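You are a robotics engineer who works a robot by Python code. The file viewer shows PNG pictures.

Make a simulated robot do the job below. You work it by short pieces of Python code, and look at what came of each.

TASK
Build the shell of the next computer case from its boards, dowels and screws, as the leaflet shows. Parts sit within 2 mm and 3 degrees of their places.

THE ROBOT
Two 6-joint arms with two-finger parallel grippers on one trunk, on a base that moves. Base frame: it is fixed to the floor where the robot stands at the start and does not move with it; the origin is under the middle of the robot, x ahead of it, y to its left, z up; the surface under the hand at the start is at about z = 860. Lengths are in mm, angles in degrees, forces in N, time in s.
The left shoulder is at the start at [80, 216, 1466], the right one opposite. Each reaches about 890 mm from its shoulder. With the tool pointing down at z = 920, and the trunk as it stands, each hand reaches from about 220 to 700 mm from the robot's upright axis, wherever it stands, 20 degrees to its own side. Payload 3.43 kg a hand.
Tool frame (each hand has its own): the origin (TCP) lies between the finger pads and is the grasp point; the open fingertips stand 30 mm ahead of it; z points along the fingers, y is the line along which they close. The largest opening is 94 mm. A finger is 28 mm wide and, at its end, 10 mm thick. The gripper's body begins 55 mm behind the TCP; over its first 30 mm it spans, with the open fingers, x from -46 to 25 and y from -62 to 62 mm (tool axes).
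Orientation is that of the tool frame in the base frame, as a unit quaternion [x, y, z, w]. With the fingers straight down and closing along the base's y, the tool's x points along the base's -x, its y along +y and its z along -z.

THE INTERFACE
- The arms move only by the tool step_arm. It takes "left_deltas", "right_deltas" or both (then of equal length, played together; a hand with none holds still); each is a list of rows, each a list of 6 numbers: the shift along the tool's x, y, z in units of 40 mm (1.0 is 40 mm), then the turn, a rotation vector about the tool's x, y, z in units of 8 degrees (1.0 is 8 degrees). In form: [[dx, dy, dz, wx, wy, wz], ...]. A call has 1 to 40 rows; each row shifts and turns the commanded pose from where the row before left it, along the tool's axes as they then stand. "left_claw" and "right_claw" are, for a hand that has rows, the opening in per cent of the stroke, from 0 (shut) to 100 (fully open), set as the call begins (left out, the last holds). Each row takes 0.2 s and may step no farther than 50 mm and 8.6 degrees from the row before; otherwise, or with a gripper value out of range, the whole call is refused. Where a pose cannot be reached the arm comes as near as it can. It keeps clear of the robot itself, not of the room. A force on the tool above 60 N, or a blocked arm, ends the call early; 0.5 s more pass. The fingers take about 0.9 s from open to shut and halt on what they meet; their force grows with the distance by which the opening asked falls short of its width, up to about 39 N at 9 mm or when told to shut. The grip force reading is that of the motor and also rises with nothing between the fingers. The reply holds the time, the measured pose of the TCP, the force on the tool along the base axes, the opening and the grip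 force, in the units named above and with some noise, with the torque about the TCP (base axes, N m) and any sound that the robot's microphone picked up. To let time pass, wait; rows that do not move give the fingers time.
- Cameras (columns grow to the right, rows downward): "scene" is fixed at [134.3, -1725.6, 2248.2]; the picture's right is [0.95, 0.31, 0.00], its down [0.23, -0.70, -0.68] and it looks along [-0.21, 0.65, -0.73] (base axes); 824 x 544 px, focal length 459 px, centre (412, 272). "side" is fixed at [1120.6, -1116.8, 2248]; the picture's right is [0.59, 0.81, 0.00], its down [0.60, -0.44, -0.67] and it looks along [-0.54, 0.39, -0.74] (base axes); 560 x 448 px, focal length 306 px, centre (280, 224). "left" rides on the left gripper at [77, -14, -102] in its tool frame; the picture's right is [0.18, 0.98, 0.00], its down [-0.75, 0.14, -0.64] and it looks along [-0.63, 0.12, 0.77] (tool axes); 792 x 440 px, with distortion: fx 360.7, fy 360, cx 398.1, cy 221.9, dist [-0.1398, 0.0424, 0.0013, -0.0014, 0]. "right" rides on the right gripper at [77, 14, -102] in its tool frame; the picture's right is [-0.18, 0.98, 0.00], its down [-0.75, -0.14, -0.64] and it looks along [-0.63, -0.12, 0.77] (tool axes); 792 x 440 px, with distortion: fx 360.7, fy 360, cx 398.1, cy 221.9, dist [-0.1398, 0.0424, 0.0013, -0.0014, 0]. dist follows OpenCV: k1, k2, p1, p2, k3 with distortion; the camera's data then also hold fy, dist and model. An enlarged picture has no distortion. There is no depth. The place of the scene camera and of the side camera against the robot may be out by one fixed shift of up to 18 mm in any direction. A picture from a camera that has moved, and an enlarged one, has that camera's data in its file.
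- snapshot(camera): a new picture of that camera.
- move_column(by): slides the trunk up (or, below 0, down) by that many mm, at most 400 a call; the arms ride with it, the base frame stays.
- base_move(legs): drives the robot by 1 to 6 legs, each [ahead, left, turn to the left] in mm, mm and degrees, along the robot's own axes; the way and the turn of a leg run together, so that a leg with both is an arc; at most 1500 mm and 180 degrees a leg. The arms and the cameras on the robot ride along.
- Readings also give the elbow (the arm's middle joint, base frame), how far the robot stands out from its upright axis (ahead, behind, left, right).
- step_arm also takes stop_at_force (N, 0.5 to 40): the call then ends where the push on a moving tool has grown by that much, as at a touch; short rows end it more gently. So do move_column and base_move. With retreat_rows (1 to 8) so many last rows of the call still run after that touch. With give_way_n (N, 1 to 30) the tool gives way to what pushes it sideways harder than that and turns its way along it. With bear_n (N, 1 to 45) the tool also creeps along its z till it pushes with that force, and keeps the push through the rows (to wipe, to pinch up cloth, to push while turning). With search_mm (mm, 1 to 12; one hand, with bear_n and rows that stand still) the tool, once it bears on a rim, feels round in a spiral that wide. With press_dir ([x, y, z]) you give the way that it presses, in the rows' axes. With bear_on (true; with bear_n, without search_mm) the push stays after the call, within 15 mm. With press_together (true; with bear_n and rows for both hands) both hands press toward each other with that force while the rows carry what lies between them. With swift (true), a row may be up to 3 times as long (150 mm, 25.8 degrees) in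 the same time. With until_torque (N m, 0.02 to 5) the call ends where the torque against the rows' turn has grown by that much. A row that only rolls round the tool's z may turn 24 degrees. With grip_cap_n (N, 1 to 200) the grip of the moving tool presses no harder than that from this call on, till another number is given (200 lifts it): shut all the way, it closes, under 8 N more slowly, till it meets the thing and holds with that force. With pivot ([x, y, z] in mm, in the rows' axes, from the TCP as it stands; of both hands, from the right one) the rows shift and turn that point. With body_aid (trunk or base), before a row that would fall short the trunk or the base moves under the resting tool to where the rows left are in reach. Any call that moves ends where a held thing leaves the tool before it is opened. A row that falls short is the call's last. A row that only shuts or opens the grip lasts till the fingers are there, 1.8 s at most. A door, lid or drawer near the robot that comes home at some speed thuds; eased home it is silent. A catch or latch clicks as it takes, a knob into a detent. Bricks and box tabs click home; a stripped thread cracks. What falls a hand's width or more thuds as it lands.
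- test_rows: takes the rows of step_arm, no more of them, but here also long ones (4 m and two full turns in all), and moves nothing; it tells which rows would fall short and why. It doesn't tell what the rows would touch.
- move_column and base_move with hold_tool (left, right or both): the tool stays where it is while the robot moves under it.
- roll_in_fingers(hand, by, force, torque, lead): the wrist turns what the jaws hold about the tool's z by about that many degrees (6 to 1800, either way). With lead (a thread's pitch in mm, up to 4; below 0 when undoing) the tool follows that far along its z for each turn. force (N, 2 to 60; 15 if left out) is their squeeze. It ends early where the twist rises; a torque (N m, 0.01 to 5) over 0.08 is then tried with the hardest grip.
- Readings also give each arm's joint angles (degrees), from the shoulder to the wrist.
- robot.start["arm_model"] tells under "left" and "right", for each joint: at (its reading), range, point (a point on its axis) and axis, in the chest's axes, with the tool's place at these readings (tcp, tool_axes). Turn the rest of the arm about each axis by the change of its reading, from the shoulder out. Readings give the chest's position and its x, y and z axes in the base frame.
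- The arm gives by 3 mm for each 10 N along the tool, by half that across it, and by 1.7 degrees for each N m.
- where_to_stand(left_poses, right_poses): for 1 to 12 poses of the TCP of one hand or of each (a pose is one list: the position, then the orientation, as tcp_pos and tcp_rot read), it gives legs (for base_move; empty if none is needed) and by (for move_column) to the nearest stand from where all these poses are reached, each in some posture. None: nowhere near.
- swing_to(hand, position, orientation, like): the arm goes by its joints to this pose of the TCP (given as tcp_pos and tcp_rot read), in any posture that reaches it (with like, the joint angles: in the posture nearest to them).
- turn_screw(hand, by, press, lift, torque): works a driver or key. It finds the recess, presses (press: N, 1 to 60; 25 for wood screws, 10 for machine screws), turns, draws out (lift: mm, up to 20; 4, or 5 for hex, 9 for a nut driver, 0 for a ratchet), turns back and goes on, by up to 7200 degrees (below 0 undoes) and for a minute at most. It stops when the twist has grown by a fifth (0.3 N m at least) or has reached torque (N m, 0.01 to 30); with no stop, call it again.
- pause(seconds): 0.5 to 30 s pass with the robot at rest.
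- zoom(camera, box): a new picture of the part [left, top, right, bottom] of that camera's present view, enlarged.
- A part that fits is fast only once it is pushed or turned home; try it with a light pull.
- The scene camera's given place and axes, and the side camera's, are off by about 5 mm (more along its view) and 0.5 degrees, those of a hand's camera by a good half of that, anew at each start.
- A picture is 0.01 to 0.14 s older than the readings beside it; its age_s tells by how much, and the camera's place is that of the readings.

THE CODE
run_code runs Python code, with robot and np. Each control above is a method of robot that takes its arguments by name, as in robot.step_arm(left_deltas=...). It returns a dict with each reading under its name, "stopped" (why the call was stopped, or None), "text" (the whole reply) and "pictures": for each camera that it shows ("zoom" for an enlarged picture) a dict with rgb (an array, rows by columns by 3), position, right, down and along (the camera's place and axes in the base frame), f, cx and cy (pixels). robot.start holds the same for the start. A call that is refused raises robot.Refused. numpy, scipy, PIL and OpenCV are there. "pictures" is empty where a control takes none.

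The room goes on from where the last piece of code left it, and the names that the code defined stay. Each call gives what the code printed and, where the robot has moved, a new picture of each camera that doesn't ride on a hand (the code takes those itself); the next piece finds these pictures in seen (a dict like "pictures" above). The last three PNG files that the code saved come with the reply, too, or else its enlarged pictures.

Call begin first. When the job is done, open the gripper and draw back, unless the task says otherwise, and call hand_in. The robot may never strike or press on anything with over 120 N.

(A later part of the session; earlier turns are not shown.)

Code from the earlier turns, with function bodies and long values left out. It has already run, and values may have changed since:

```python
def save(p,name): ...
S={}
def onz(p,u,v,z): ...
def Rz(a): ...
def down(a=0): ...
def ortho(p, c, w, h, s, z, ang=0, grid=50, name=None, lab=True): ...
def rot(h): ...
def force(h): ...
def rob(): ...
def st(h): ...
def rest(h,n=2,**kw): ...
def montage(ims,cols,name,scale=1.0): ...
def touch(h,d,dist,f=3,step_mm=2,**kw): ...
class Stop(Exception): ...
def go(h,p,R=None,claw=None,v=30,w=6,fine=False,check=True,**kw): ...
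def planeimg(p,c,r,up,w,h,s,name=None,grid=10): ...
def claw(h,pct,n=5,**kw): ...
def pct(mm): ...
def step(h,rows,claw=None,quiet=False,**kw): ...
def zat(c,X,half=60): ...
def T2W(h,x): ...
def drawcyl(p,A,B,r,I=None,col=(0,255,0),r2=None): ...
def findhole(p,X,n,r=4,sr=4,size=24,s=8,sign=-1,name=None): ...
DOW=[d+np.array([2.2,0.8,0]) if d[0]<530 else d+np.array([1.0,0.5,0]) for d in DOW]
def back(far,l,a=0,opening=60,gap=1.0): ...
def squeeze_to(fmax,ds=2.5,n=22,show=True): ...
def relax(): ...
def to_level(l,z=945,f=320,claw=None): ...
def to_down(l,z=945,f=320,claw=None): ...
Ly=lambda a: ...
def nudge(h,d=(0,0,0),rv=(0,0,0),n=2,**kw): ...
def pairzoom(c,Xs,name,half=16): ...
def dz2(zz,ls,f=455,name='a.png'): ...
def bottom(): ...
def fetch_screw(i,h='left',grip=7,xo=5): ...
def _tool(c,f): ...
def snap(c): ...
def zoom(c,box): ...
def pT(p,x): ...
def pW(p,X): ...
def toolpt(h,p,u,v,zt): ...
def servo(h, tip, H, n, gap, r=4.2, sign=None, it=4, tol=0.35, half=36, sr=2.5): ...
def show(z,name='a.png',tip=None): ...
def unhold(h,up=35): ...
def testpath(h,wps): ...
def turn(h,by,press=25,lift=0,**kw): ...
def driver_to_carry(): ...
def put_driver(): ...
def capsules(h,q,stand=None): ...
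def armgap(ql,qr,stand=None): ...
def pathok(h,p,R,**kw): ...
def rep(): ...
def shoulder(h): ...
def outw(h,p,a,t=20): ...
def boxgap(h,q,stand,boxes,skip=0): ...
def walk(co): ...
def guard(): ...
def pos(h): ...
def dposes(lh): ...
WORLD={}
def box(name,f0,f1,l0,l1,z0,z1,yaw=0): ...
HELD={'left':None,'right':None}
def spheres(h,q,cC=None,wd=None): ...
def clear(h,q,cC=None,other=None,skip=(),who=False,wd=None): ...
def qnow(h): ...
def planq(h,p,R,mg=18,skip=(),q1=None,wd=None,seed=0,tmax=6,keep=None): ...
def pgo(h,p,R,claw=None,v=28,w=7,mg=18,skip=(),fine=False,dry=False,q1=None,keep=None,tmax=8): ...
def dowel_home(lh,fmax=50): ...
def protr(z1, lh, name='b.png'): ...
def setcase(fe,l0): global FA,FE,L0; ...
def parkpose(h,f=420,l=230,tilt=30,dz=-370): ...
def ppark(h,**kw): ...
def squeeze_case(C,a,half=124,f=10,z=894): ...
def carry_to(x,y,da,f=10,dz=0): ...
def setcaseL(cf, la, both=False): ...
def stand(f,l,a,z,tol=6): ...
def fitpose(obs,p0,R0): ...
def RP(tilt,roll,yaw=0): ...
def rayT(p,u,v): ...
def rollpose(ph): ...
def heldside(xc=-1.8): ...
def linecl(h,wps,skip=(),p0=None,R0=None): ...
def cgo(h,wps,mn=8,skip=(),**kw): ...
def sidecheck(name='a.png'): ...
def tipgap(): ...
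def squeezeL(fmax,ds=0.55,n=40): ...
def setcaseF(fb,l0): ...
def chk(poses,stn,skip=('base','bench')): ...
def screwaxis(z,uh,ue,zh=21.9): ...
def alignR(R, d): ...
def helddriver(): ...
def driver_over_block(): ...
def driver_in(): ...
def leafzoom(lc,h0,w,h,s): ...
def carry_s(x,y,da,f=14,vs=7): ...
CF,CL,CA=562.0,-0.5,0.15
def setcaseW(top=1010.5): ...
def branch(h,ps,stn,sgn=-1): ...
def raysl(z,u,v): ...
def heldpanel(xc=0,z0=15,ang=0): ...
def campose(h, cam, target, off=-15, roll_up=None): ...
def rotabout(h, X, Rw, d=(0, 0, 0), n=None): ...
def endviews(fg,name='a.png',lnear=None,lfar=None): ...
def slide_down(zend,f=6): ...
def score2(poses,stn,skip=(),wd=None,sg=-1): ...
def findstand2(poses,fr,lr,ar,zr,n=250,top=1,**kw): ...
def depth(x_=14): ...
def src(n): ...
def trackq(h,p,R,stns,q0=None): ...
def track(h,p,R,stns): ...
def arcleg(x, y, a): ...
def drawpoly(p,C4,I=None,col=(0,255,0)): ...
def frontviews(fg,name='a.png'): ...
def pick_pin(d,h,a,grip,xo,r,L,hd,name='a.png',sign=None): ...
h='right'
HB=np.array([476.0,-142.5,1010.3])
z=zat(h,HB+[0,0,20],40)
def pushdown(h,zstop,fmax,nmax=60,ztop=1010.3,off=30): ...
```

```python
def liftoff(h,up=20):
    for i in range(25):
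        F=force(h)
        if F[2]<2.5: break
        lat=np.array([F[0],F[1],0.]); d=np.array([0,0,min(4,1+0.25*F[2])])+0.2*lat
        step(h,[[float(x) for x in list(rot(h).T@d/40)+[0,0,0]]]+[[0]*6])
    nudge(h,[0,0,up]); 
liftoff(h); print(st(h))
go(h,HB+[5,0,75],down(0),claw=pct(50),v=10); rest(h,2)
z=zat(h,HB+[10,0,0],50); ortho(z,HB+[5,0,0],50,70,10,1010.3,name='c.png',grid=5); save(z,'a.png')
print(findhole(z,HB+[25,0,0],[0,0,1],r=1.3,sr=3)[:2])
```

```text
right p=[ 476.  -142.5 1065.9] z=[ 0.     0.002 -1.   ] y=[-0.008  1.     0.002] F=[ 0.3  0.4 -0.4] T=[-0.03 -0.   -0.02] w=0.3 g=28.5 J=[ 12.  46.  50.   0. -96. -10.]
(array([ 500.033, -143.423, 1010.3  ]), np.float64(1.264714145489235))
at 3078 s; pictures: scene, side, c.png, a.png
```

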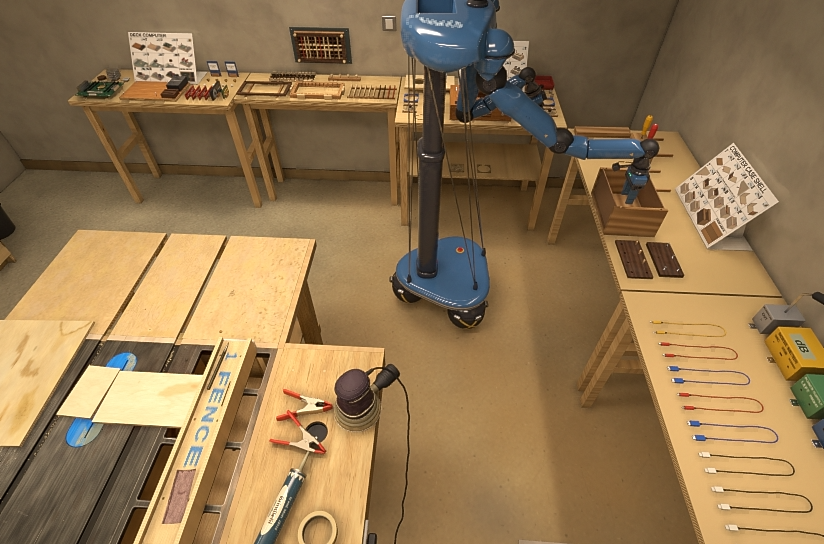

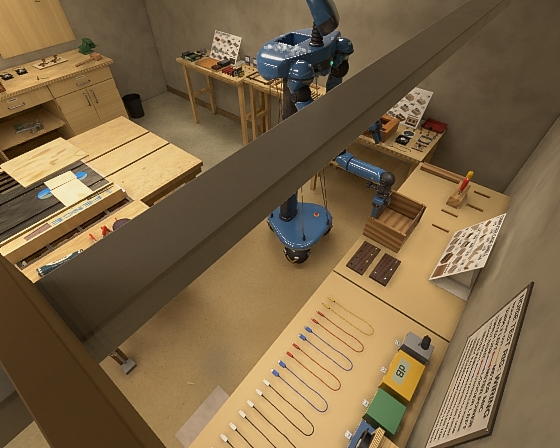

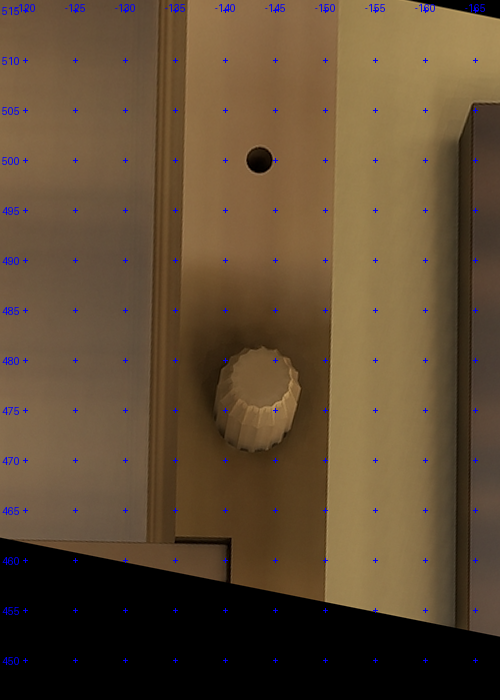

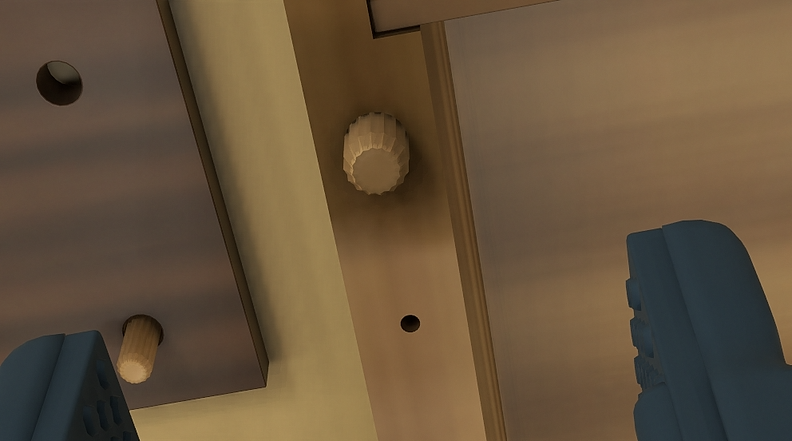

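```python
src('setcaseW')
def caseW(cf,cl,ca,top=1010.5,rails=()):
    global CF,CL,CA
    CF,CL,CA=cf,cl,ca; R=Rz(ca); c=np.array([cf,cl,0.])
    def b(n,x,y,z0,z1,hx,hy): WORLD[n]=(c+R@np.array([x,y,0])+[0,0,(z0+z1)/2],np.array([hx,hy,(z1-z0)/2]),R)
    b('base',0,0,860,875.5,111,151); b('sideA',0,142.5,860,top,111,8.5); b('sideB',0,-142.5,860,top,111,8.5); b('pfront',-97.5,0,875,1010,3,140); b('pback',97.5,0,875,1010,3,140)
    for s in rails: b('railF' if s<0 else 'railB',s*77.5,0,1010,1026,33,151)
def cpt(x,y,z=1010.3): return np.array([CF,CL,0.])+Rz(CA)@np.array([x,y,0.])+[0,0,z]
c_=np.array([475,-142.8,0])+Rz(-1.2)@np.array([83.5,142.5,0]); caseW(c_[0],c_[1],-1.2,top=1019); print(CF,CL)
ppark('right',claw=pct(36))
stand(20,-97,7,1465)
TIP,z=pick_pin(DOW[6],'right',0,9,5,2.8,30,(27.5,4)); print(TIP)
```

```text
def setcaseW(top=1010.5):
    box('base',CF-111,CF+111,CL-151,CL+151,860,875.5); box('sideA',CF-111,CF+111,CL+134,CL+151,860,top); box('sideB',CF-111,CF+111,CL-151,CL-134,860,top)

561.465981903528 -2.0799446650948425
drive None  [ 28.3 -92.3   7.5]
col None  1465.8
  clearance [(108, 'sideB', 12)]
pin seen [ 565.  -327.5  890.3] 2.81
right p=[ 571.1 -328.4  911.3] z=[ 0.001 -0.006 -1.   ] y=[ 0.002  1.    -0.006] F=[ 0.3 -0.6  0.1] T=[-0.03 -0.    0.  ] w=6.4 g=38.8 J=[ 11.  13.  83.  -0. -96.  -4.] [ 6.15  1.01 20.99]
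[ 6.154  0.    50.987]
at 3101 s; pictures: scene, side, a.png
```

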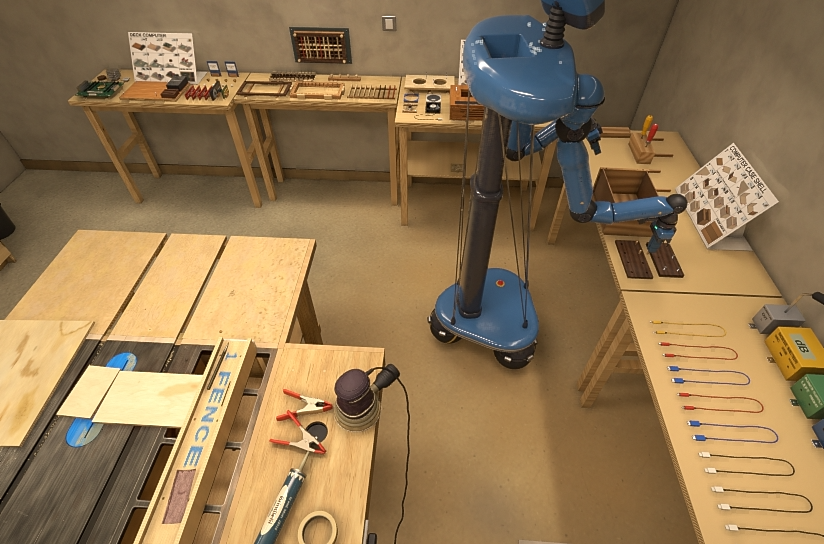

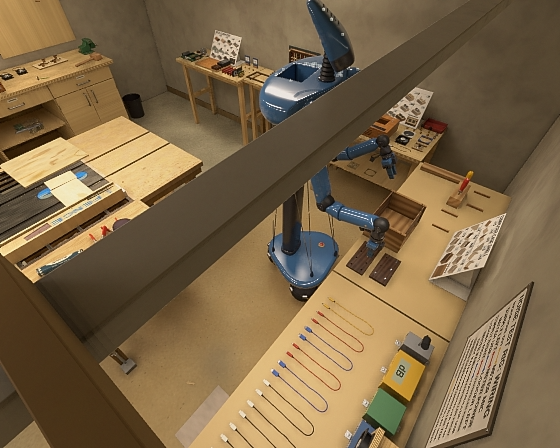

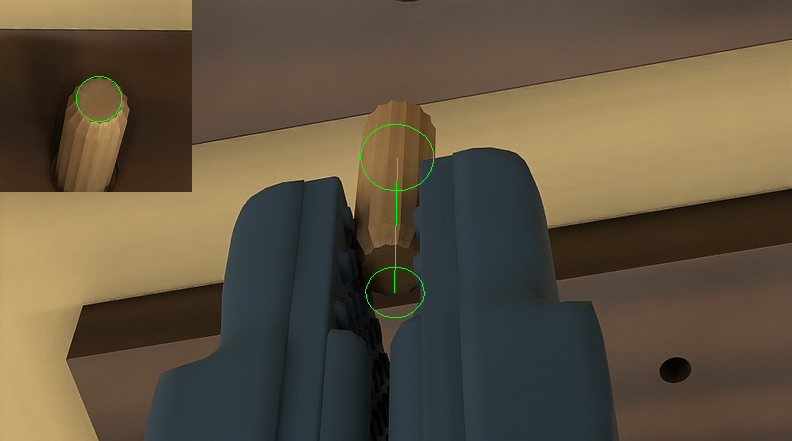

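```python
e1=toolpt('right',z,398,134,48.5); e0=toolpt('right',z,388,269,21.0); print(e0,e1)
TIP=e1+(e1-e0)/27.5*2.5; dax=(e1-e0)/np.linalg.norm(e1-e0); print(TIP,dax)
HA=cpt(-83.5,142.5); print(HA)
poses=[('right',HA+[8,0,80],down(0)),('right',HA+[2,0,36],down(0))]
s_=findstand2(poses,(-260,60),(150,400),(-15,25),(1450,1503),n=120,skip=('sideA','sideB','pfront'),wd=36)
pgo('right',*parkpose('right'))
stand(s_[0],s_[1],s_[2],s_[3]); print(rob(),S['chest position'])
h='right'; R=alignR(down(0),dax)
pgo(h,HA+[0,0,26]-R@TIP,R,mg=8,fine=True); rest(h,2)
z,ok=servo(h,TIP,HA,[0,0,1],18,r=4,sr=5); show(z,'a.png',TIP); print(st(h))
```

```text
[ 6.588 -1.084 21.   ] [ 6.849 -0.269 48.5  ]
[ 6.873 -0.195 51.   ] [0.009 0.03  1.   ]
[ 480.969  142.137 1010.3  ]
19.1 [-241.  180.   14. 1503.]
      ([-1, 50, 46, 0, -96, 14], 163, 'base')
      ([-1, 49, 39, 0, -89, 14], 119, 'base')
col None  1501.8
drive None  [-235.4  186.3   13.5]
[-235.379  186.295   13.5  ] [-277.2, 117.5, 1500.4]
   servo [-0.14 -0.77 -7.6 ] 3.97
   servo [-0.59 -0.76 -1.5 ] 3.96
   servo [-0.73  0.7   0.2 ] 3.96
   servo [-0.11 -0.27  0.24] 3.96
right p=[ 487.6  142.5 1079.3] z=[ 0.01  -0.032 -0.999] y=[ 0.006  0.999 -0.032] F=[ 0.1 -0.9  0. ] T=[-0.    0.06 -0.01] w=6.4 g=39.0 J=[ -2.  48.  49.  -2. -96.  15.]
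at 3119 s; pictures: scene, side, a.png
```

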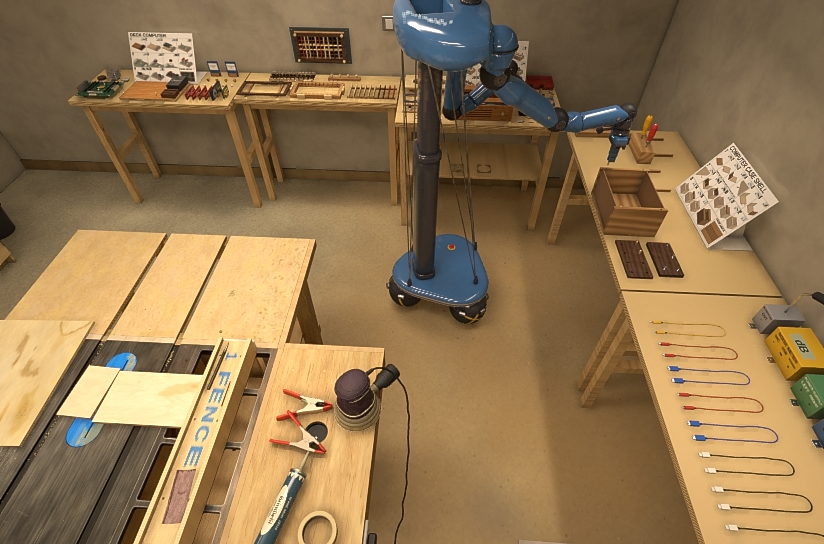

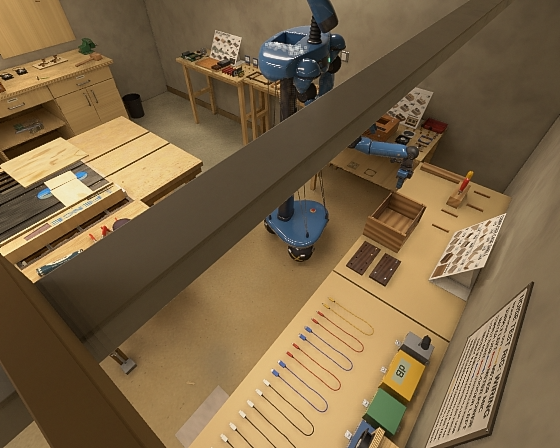

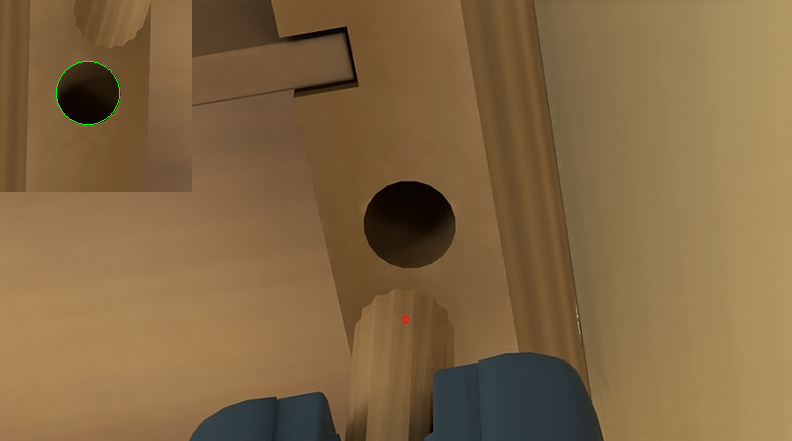

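```python
def seat_pin(h,TIP,H,fmax=16):
    r=touch(h,[0,0,-1],26,f=4,step_mm=1.2); rest(h,1); dep=H[2]-T2W(h,TIP)[2]; print(st(h),'depth',round(dep,1))
    if dep<1.8: 
        z=zat(h,H,45); show(z,'a.png',TIP); raise Stop('not entered')
    out=[]
    for i in range(25):
        F=force(h); lat=np.array([F[0],F[1],0.]); lat=0.12*lat if np.linalg.norm(lat)>1.5 else 0*lat
        r=step(h,[[float(x) for x in list(rot(h).T@(np.array([0,0,-1.0])+lat)/40)+[0,0,0]]]+[[0]*6])
        out.append(f"{H[2]-T2W(h,TIP)[2]:.1f}:{force(h)[2]:.0f}")
        if r['stopped'] or force(h)[2]>fmax: break
    print(' '.join(out)); print(st(h))
    for i in range(6):
        F=force(h)
        if F[2]<4: break
        nudge(h,[0.15*F[0],0.15*F[1],0.25*F[2]],n=1)
    print(st(h)); z=zat(h,H,45); show(z,'a.png',TIP); return T2W(h,TIP)
X=seat_pin(h,TIP,HA); print(X)
```

```text
>> stopped in row 22 (right hand): touch
right p=[ 489.6  143.4 1058.3] z=[ 0.012 -0.03  -0.999] y=[ 0.004  1.    -0.03 ] F=[ 1.6 -1.3 -4.8] T=[0.01 0.08 0.03] w=6.4 g=39.2 J=[ -2.  48.  45.  -2. -92.  15.] depth 3.1
3.4:3 3.9:2 6.1:4 6.7:4 8.9:-1 8.7:5 8.8:7 9.1:-3 10.2:6 13.6:1 14.9:4 16.2:8 17.1:3 17.2:4 17.5:5 18.5:5 20.7:4 20.5:7 21.0:8 21.7:8 20.8:8 21.3:12 21.3:13 21.3:15 21.3:16
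right p=[ 484.5  140.9 1040.1] z=[ 0.013 -0.024 -1.   ] y=[ 0.006  1.    -0.024] F=[-1.4 -0.5 16.5] T=[ 0.26  0.21 -0.01] w=6.4 g=38.8 J=[ -1.  48.  41.  -2. -89.  15.]
right p=[ 482.7  142.7 1040.9] z=[ 0.011 -0.024 -1.   ] y=[ 0.004  1.    -0.024] F=[ 1.5  2.3 -2.3] T=[0.31 0.03 0.  ] w=6.4 g=39.3 J=[ -2.  47.  44.  -2. -90.  15.]
[476.417 141.354 989.847]
at 3140 s; pictures: scene, side, a.png
```

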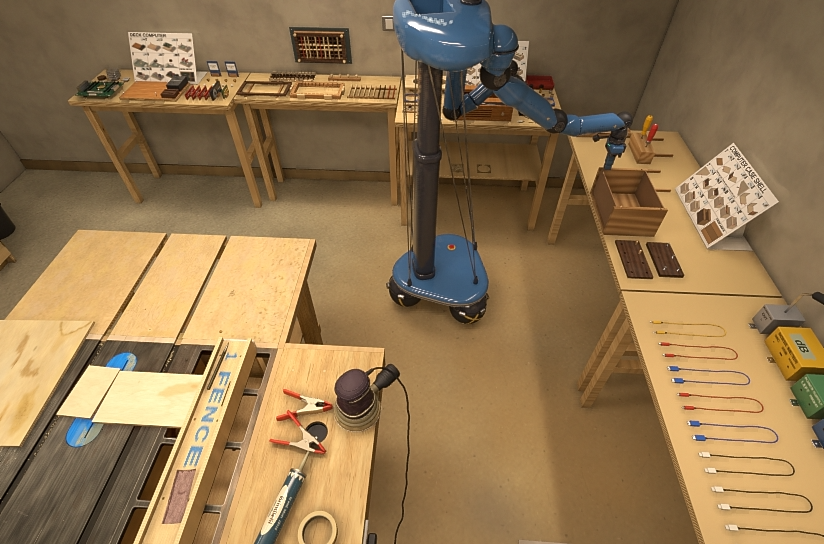

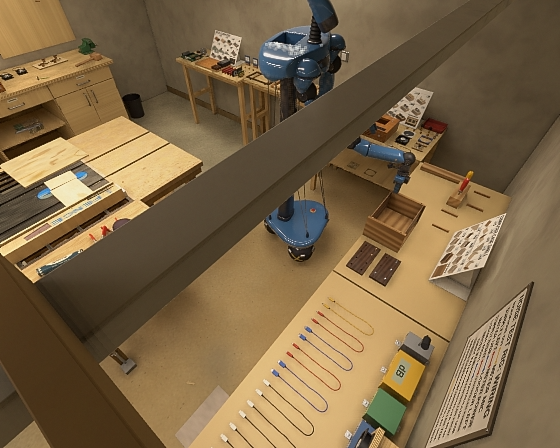

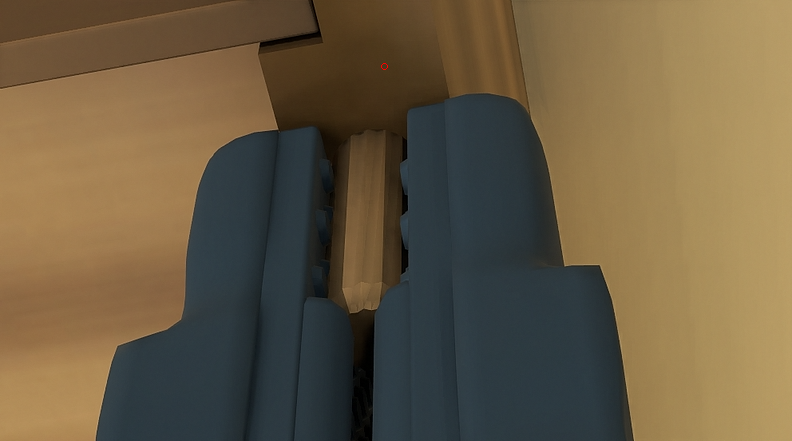

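```python
z=zat(h,T2W(h,[5,0,22]),32); save(z,'a.png')
r=touch(h,[0,0,1],30,f=7,step_mm=1.2); rest(h,2); print(st(h))
z=zat(h,T2W(h,[5,0,32]),55); save(z,'b.png')
```

```text
right p=[ 482.8  143.2 1072.2] z=[ 0.011 -0.034 -0.999] y=[ 0.006  0.999 -0.034] F=[-0.2 -0.6  1. ] T=[-0.02 -0.    0.03] w=6.4 g=38.9 J=[ -2.  46.  50.  -2. -96.  15.]
at 3146 s; pictures: scene, side, a.png, b.png
```

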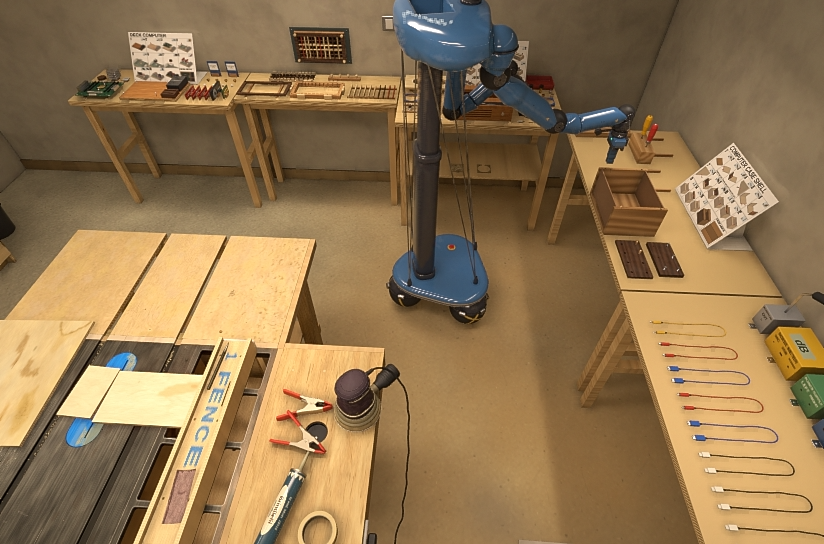

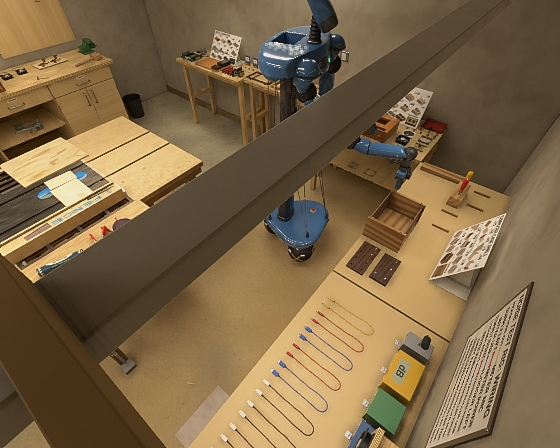

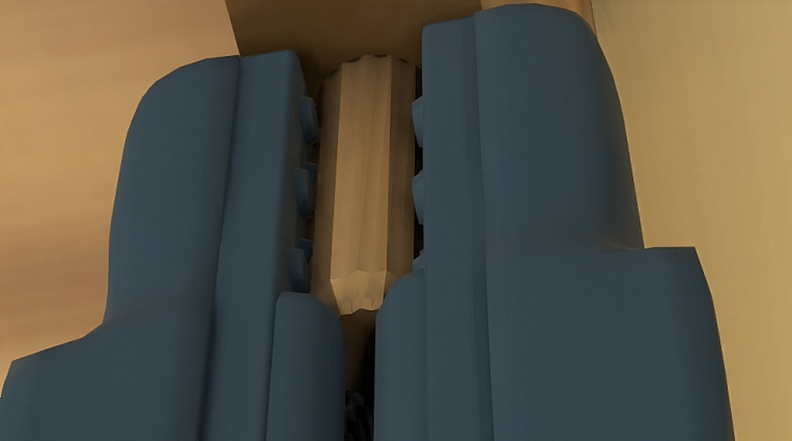

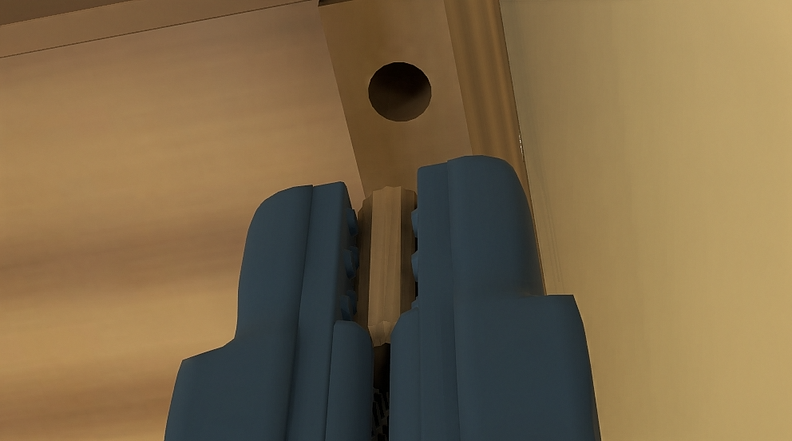

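```python
ims=[]
for zt in (6,9,12):
    J=drawcyl(z,pT(z,[6.5,-0.7,zt]),pT(z,[6.5,-0.7,zt+27.5]),2.8,r2=4); J=drawcyl(z,pT(z,[6.5,-0.7,zt+2.5]),pT(z,[6.5,-0.7,zt+2.6]),4,I=J,col=(255,0,0)); ims.append(J.crop((280,120,520,440)).resize((480,640)))
montage(ims,3,'a.png')
Xd=T2W('right',[6.5,0,34])
for cam in ([480,330,1060],[440,330,1060],[400,300,1060]):
    P,R=campose('left',cam,Xd,-18)
    try:
        pgo('left',P,R,dry=True,claw=pct(70)); print(cam,P.round(),'ok')
    except Exception as ex: print(cam,P.round(),str(ex)[:80])
```

```text
[480, 330, 1060] [ 493.  201. 1081.] left cannot reach [ 493.  201. 1081.] []
[440, 330, 1060] [ 479.  206. 1081.] left cannot reach [ 479.  206. 1081.] []
  left joint 21 rows, tcp box [ 119.  190. 1047.] [ 470.  500. 1137.]
[400, 300, 1060] [ 470.  190. 1080.] ok
at 3146 s; pictures: scene, side, a.png
```

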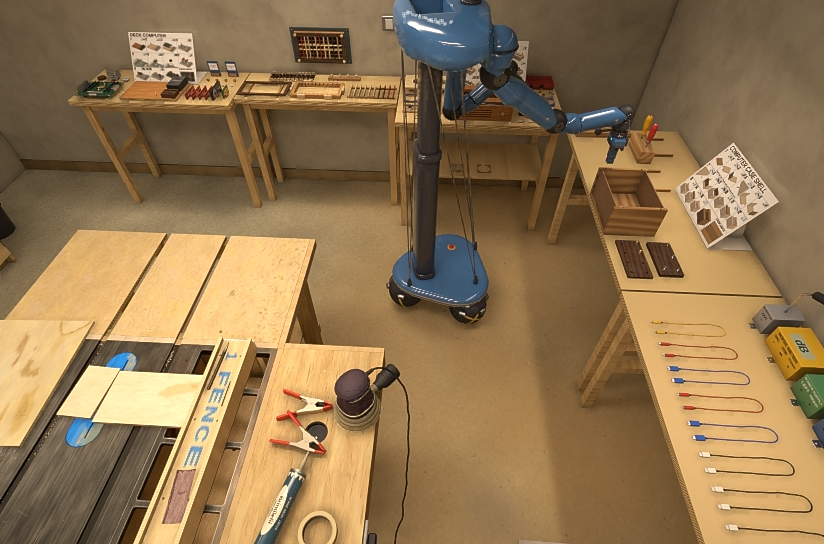

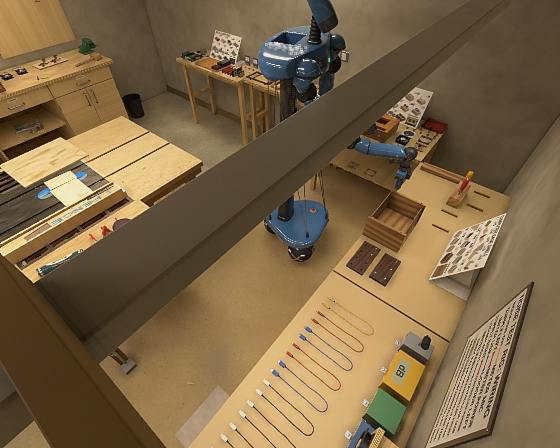

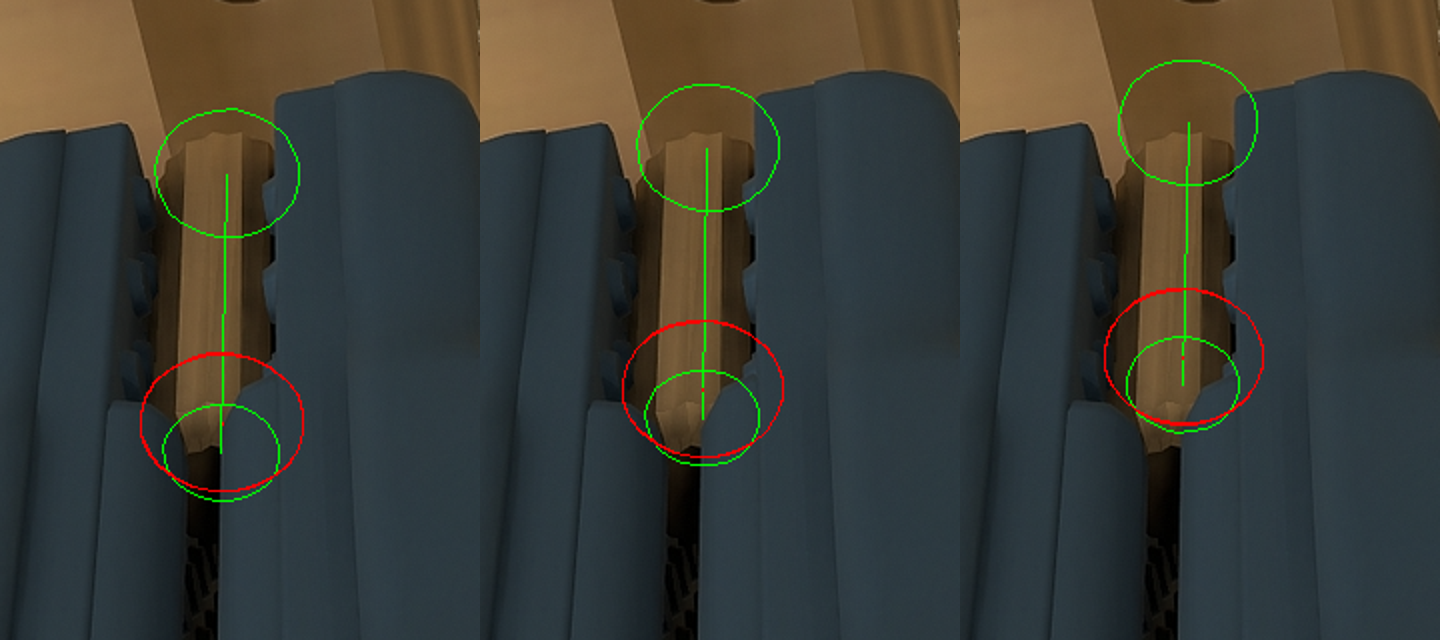

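```python
P,R=campose('left',[350,340,1035],Xd,-20); print(P)
pgo('left',P,R,claw=pct(80)); rest('left',2)
zl=zat('left',Xd,36); 
A=planeimg(zl,T2W('right',[0,0,25]),rot('right')[:,0],-rot('right')[:,2],50,40,18,'a.png',grid=5); save(zl,'b.png')
```

```text
[ 429.332  243.889 1076.847]
at 3150 s; pictures: scene, side, a.png, b.png
```

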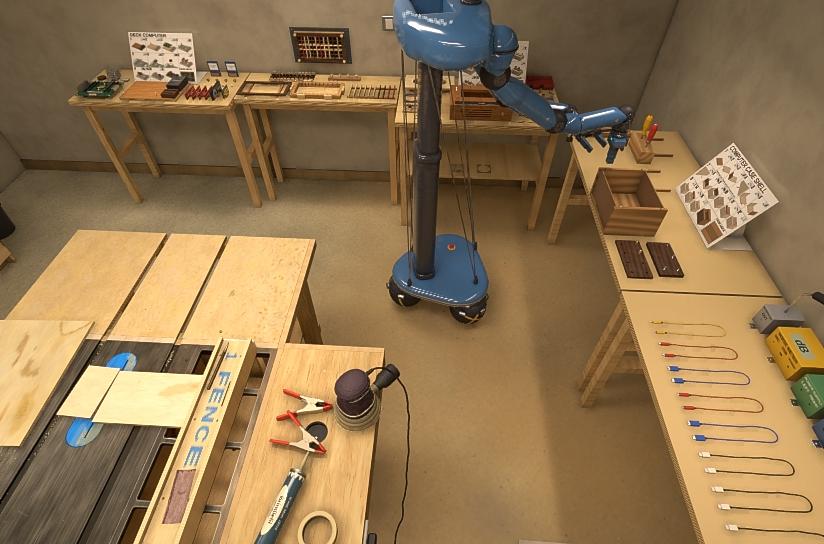

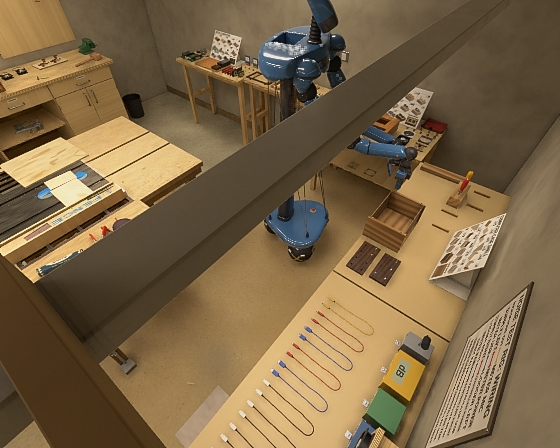

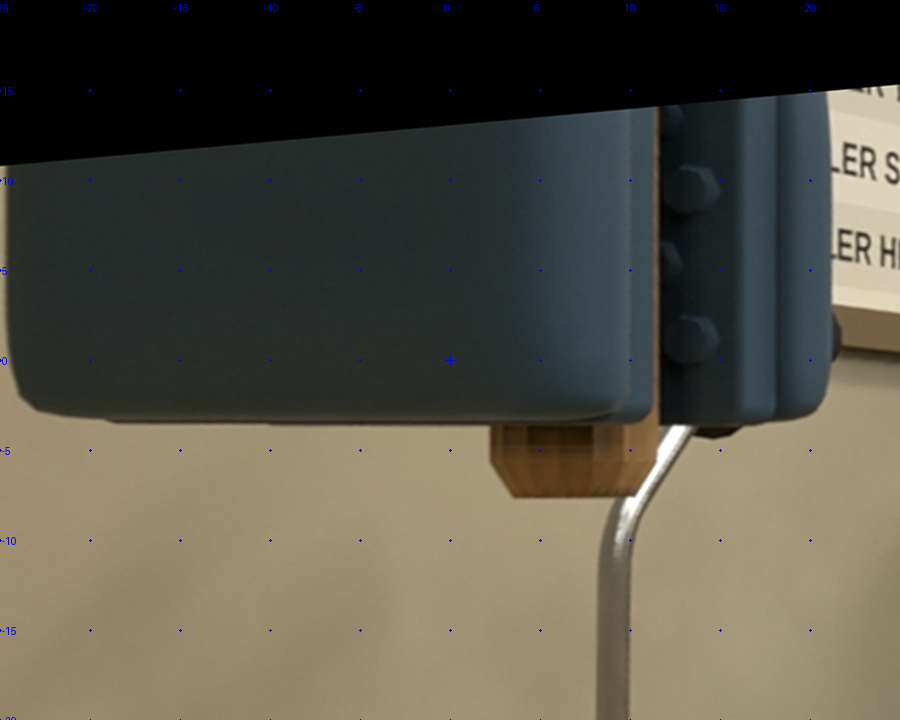

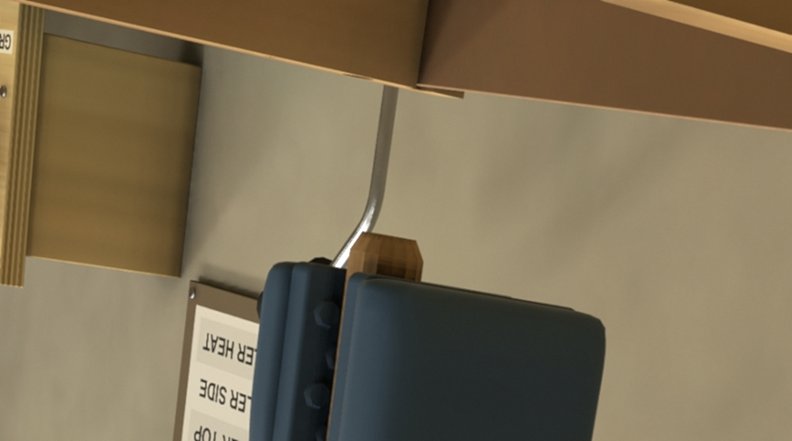

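```python
TIP=np.array([6.6,-0.9,34.0]); HELD['right']=[(6.6,0,30,5)]
ppark('left',claw=pct(36)); pgo('right',*parkpose('right'),mg=10)
stand(20,-97,7,1465)
R=down(0); Ht=np.array([565.0,-327.4,872.0])
pgo(h,Ht+[0,0,40]-R@TIP,R,mg=12,fine=True); rest(h,2)
z=zat(h,Ht,70); save(z,'a.png'); print(st(h))
```

```text
drive None  [ 17.2 -96.8   6.4]
col None  1466.7
right p=[ 571.9 -326.7  945.6] z=[-0.004 -0.003 -1.   ] y=[-0.     1.    -0.003] F=[-0.2 -1.1  0. ] T=[0.01 0.03 0.01] w=6.4 g=38.8 J=[   9.   16.   85.   -0. -101.   -3.]
at 3166 s; pictures: scene, side, a.png
```

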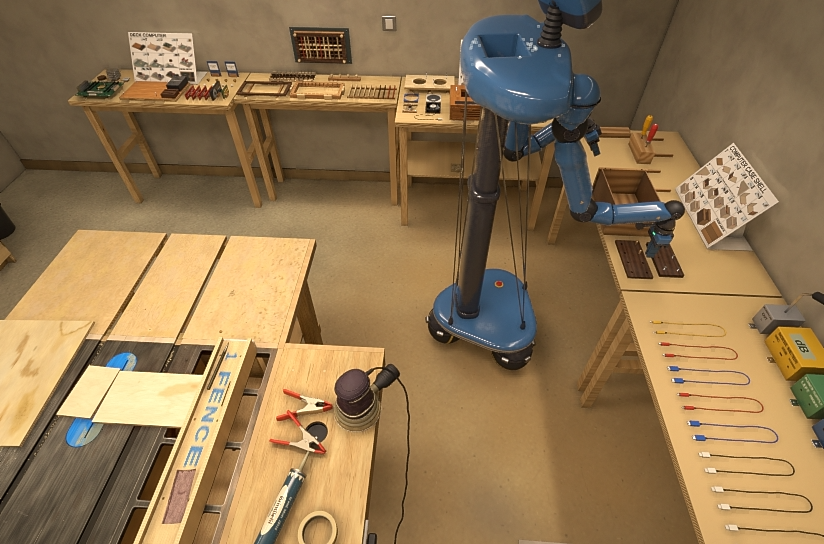

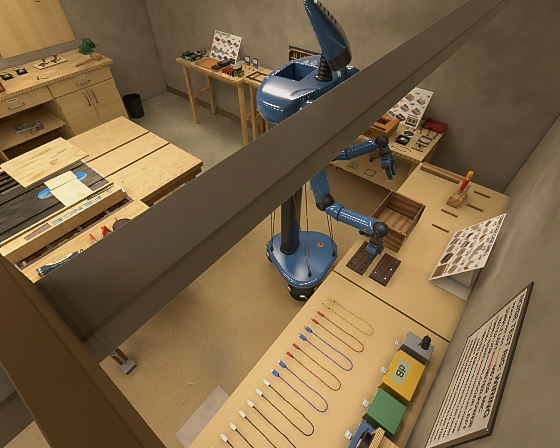

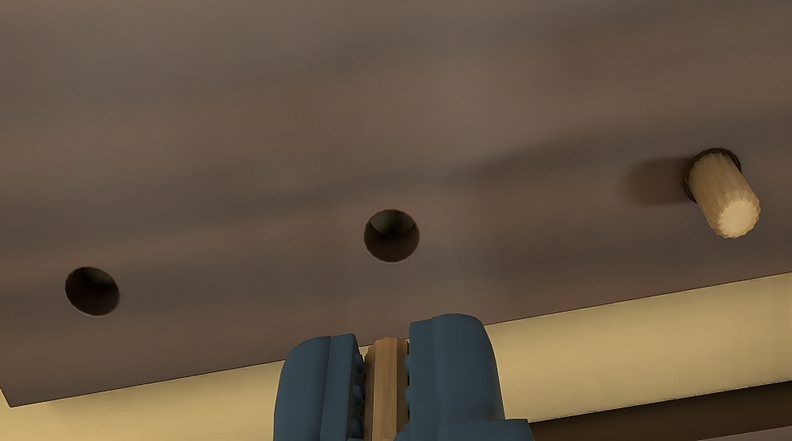

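```python
for zz in (868,870,872,874):
    a1=findhole(z,onz(z,392,236,zz),[0,0,1],r=4.8,sr=2); a2=findhole(z,onz(z,93,291,zz),[0,0,1],r=4.8,sr=2)
    print(zz,a1[0].round(1),round(a1[1],2),a2[0].round(1),round(np.linalg.norm(a1[0]-a2[0]),2))
```

```text
868 [ 567.2 -328.7  868. ] 4.89 [ 566.8 -385.1  868. ] 56.43
870 [ 566.4 -328.5  870. ] 4.84 [ 565.9 -384.3  870. ] 55.82
872 [ 565.6 -328.3  872. ] 4.78 [ 565.1 -383.5  872. ] 55.18
874 [ 564.8 -328.1  874. ] 4.72 [ 564.3 -382.7  874. ] 54.58
at 3166 s; pictures: none, as the robot has not moved
```

```python
Ht=np.array([565.5,-328.3,872.3])
z,ok=servo(h,TIP,Ht,[0,0,1],24,r=4.8,sr=3,half=50,tol=0.5); show(z,'a.png',TIP)
if ok:
    r=touch(h,[0,0,-1],29,f=3,step_mm=1.2); rest(h,1); print(st(h),T2W(h,TIP).round(1))
    z=zat(h,Ht,45); show(z,'b.png',TIP)
```

```text
servo [ -1.57   0.04 -14.37] 4.77
   servo [ 1.51 -1.16 -5.43] 4.81
   servo [-0.72 -0.2  -2.53] 4.82
   servo [ 0.55  0.78 -1.72] 4.84
  >> stopped in row 25 (right hand): touch
right p=[ 571.1 -326.2  902. ] z=[-0.006 -0.001 -1.   ] y=[-0.     1.    -0.001] F=[-2.7  1.7  1.4] T=[0.09 0.06 0.02] w=6.4 g=39.2 J=[  9.  16.  77.  -0. -93.  -3.] [ 564.3 -327.1  868. ]
at 3175 s; pictures: scene, side, a.png, b.png
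```

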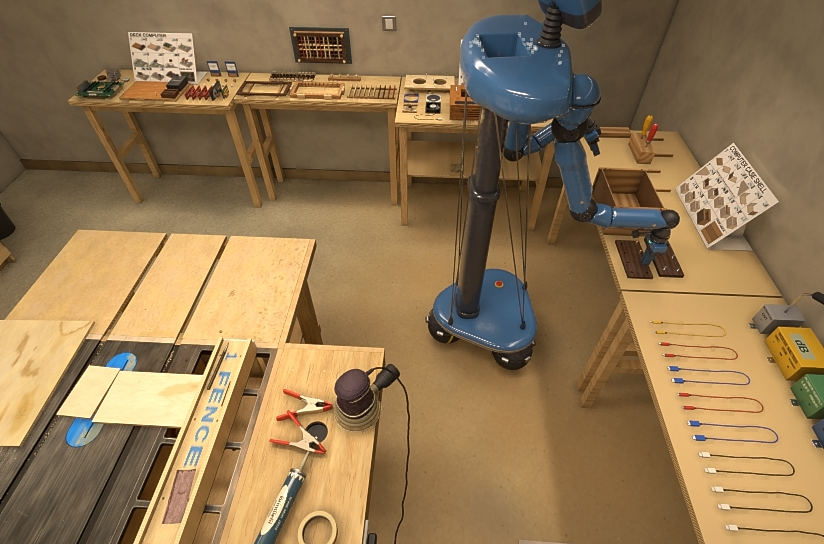

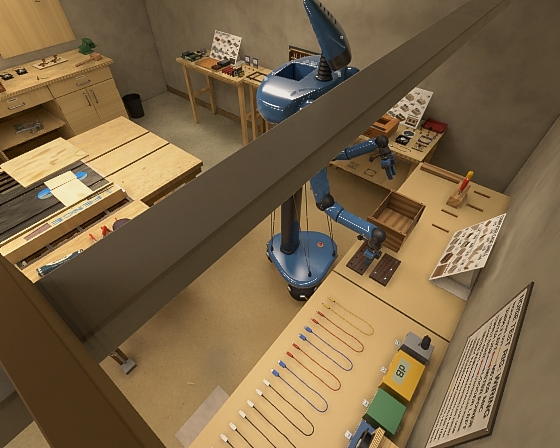

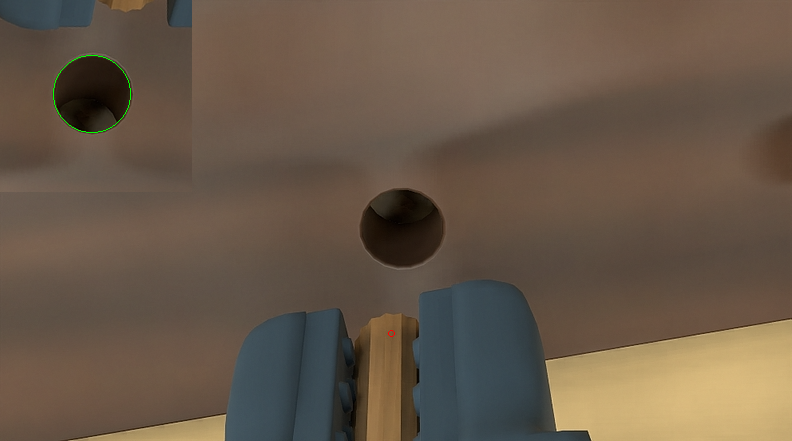

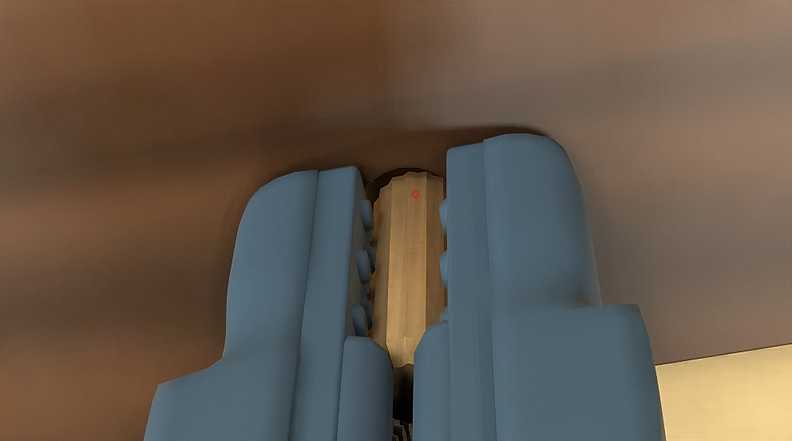

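```python
nudge(h,[0,0,0.6],n=1)
claw(h,pct(11),4); z=zat(h,Ht,45); show(z,'b.png'); HELD[h]=None
claw(h,pct(30),3); go(h,pos(h)+[0,0,40],v=8)
DOW[6]=np.array([565.3,-328.0,890.3])
TIP,z=pick_pin(DOW[6],'right',0,10,2,2.8,30,(27.5,4)); print(TIP)
```

```text
clearance [(109, 'sideB', 14)]
pin seen [ 565.3 -326.2  890.3] 2.8
right p=[ 568.5 -324.8  910.5] z=[ 0.002 -0.002 -1.   ] y=[-0.004  1.    -0.002] F=[ 0.  -1.4  0.1] T=[-0.12  0.01  0.04] w=6.3 g=39.1 J=[  9.  15.  80.  -0. -94.  -3.] [ 3.2  -1.34 20.2 ]
[ 3.204  0.    50.198]
at 3194 s; pictures: scene, side, b.png, a.png
```

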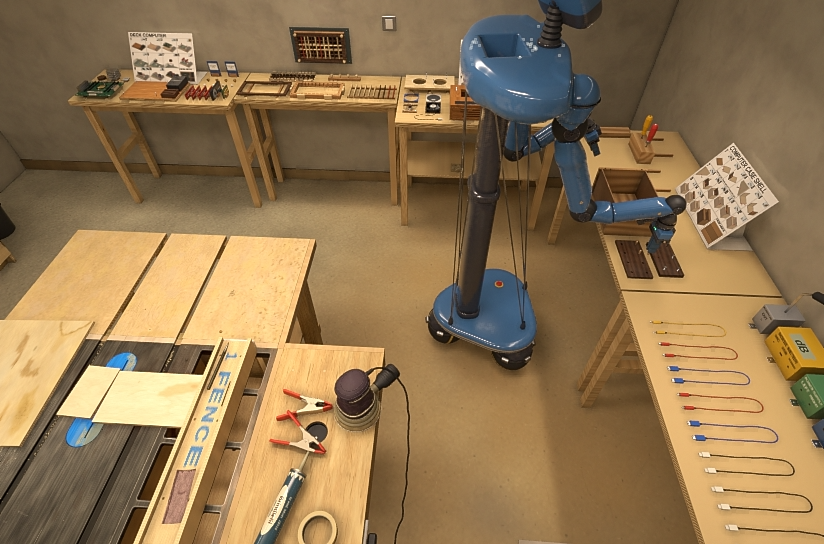

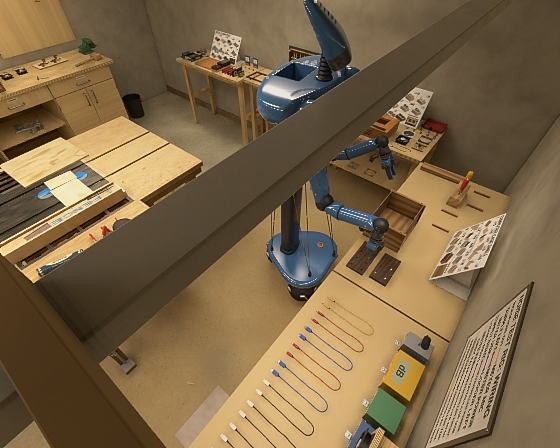

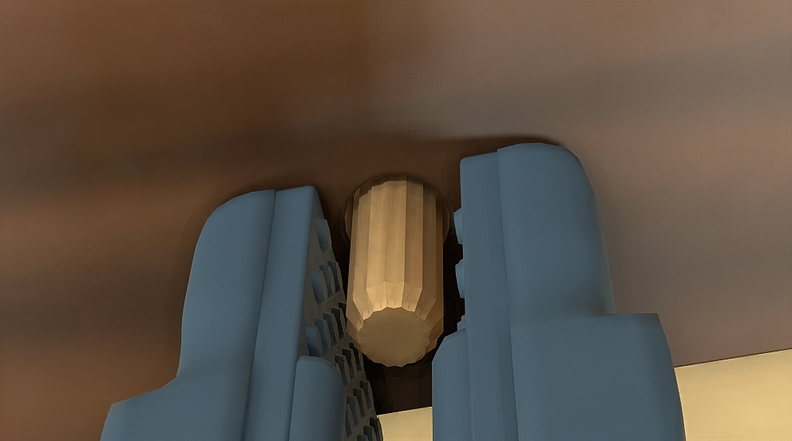

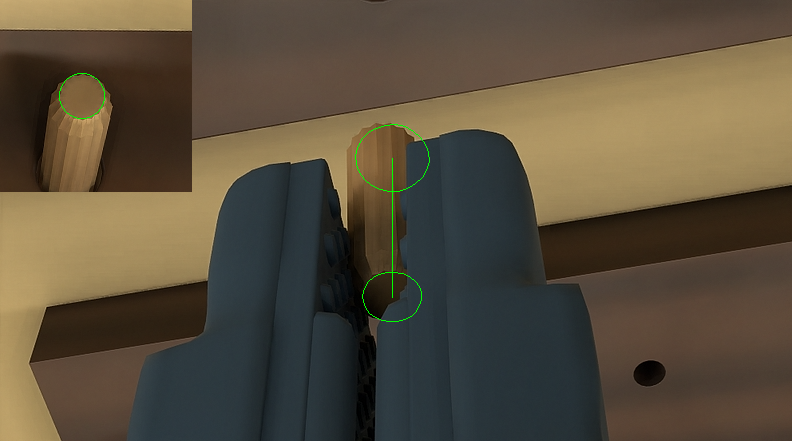

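```python
e1=toolpt('right',z,384,157,47.7); print(e1)
TIP=e1+[0,0,2.5]
pgo('right',*parkpose('right'))
stand(-240,182,14,1503)
R=down(0)
pgo(h,HA+[0,0,30]-R@TIP,R,mg=8,fine=True); rest(h,2)
z,ok=servo(h,TIP,HA,[0,0,1],20,r=4,sr=6,it=5); show(z,'a.png',TIP); print(st(h))
HA=findhole(z,HA,[0,0,1],r=4,sr=6)[0]; print(HA)
```

```text
[ 2.502 -1.219 47.7  ]
col None  1502.7
drive None  [-246.5  185.4   14.6]
   servo [-5.14 -0.08 -9.71] 3.98
   servo [-1.16 -0.46 -3.18] 3.98
   servo [ 0.72 -0.32 -0.66] 3.97
   servo [-0.65 -0.36 -0.03] 3.96
   servo [ 0.22 -0.45  0.25] 3.96
right p=[ 477.2  143.3 1081.3] z=[ 0.003  0.004 -1.   ] y=[-0.002  1.     0.004] F=[-1.   0.3 -1. ] T=[-0.01 -0.02  0.  ] w=6.3 g=38.6 J=[  1.  46.  51.   0. -98.  14.]
[ 474.464  141.537 1010.3  ]
at 3211 s; pictures: scene, side, a.png
```

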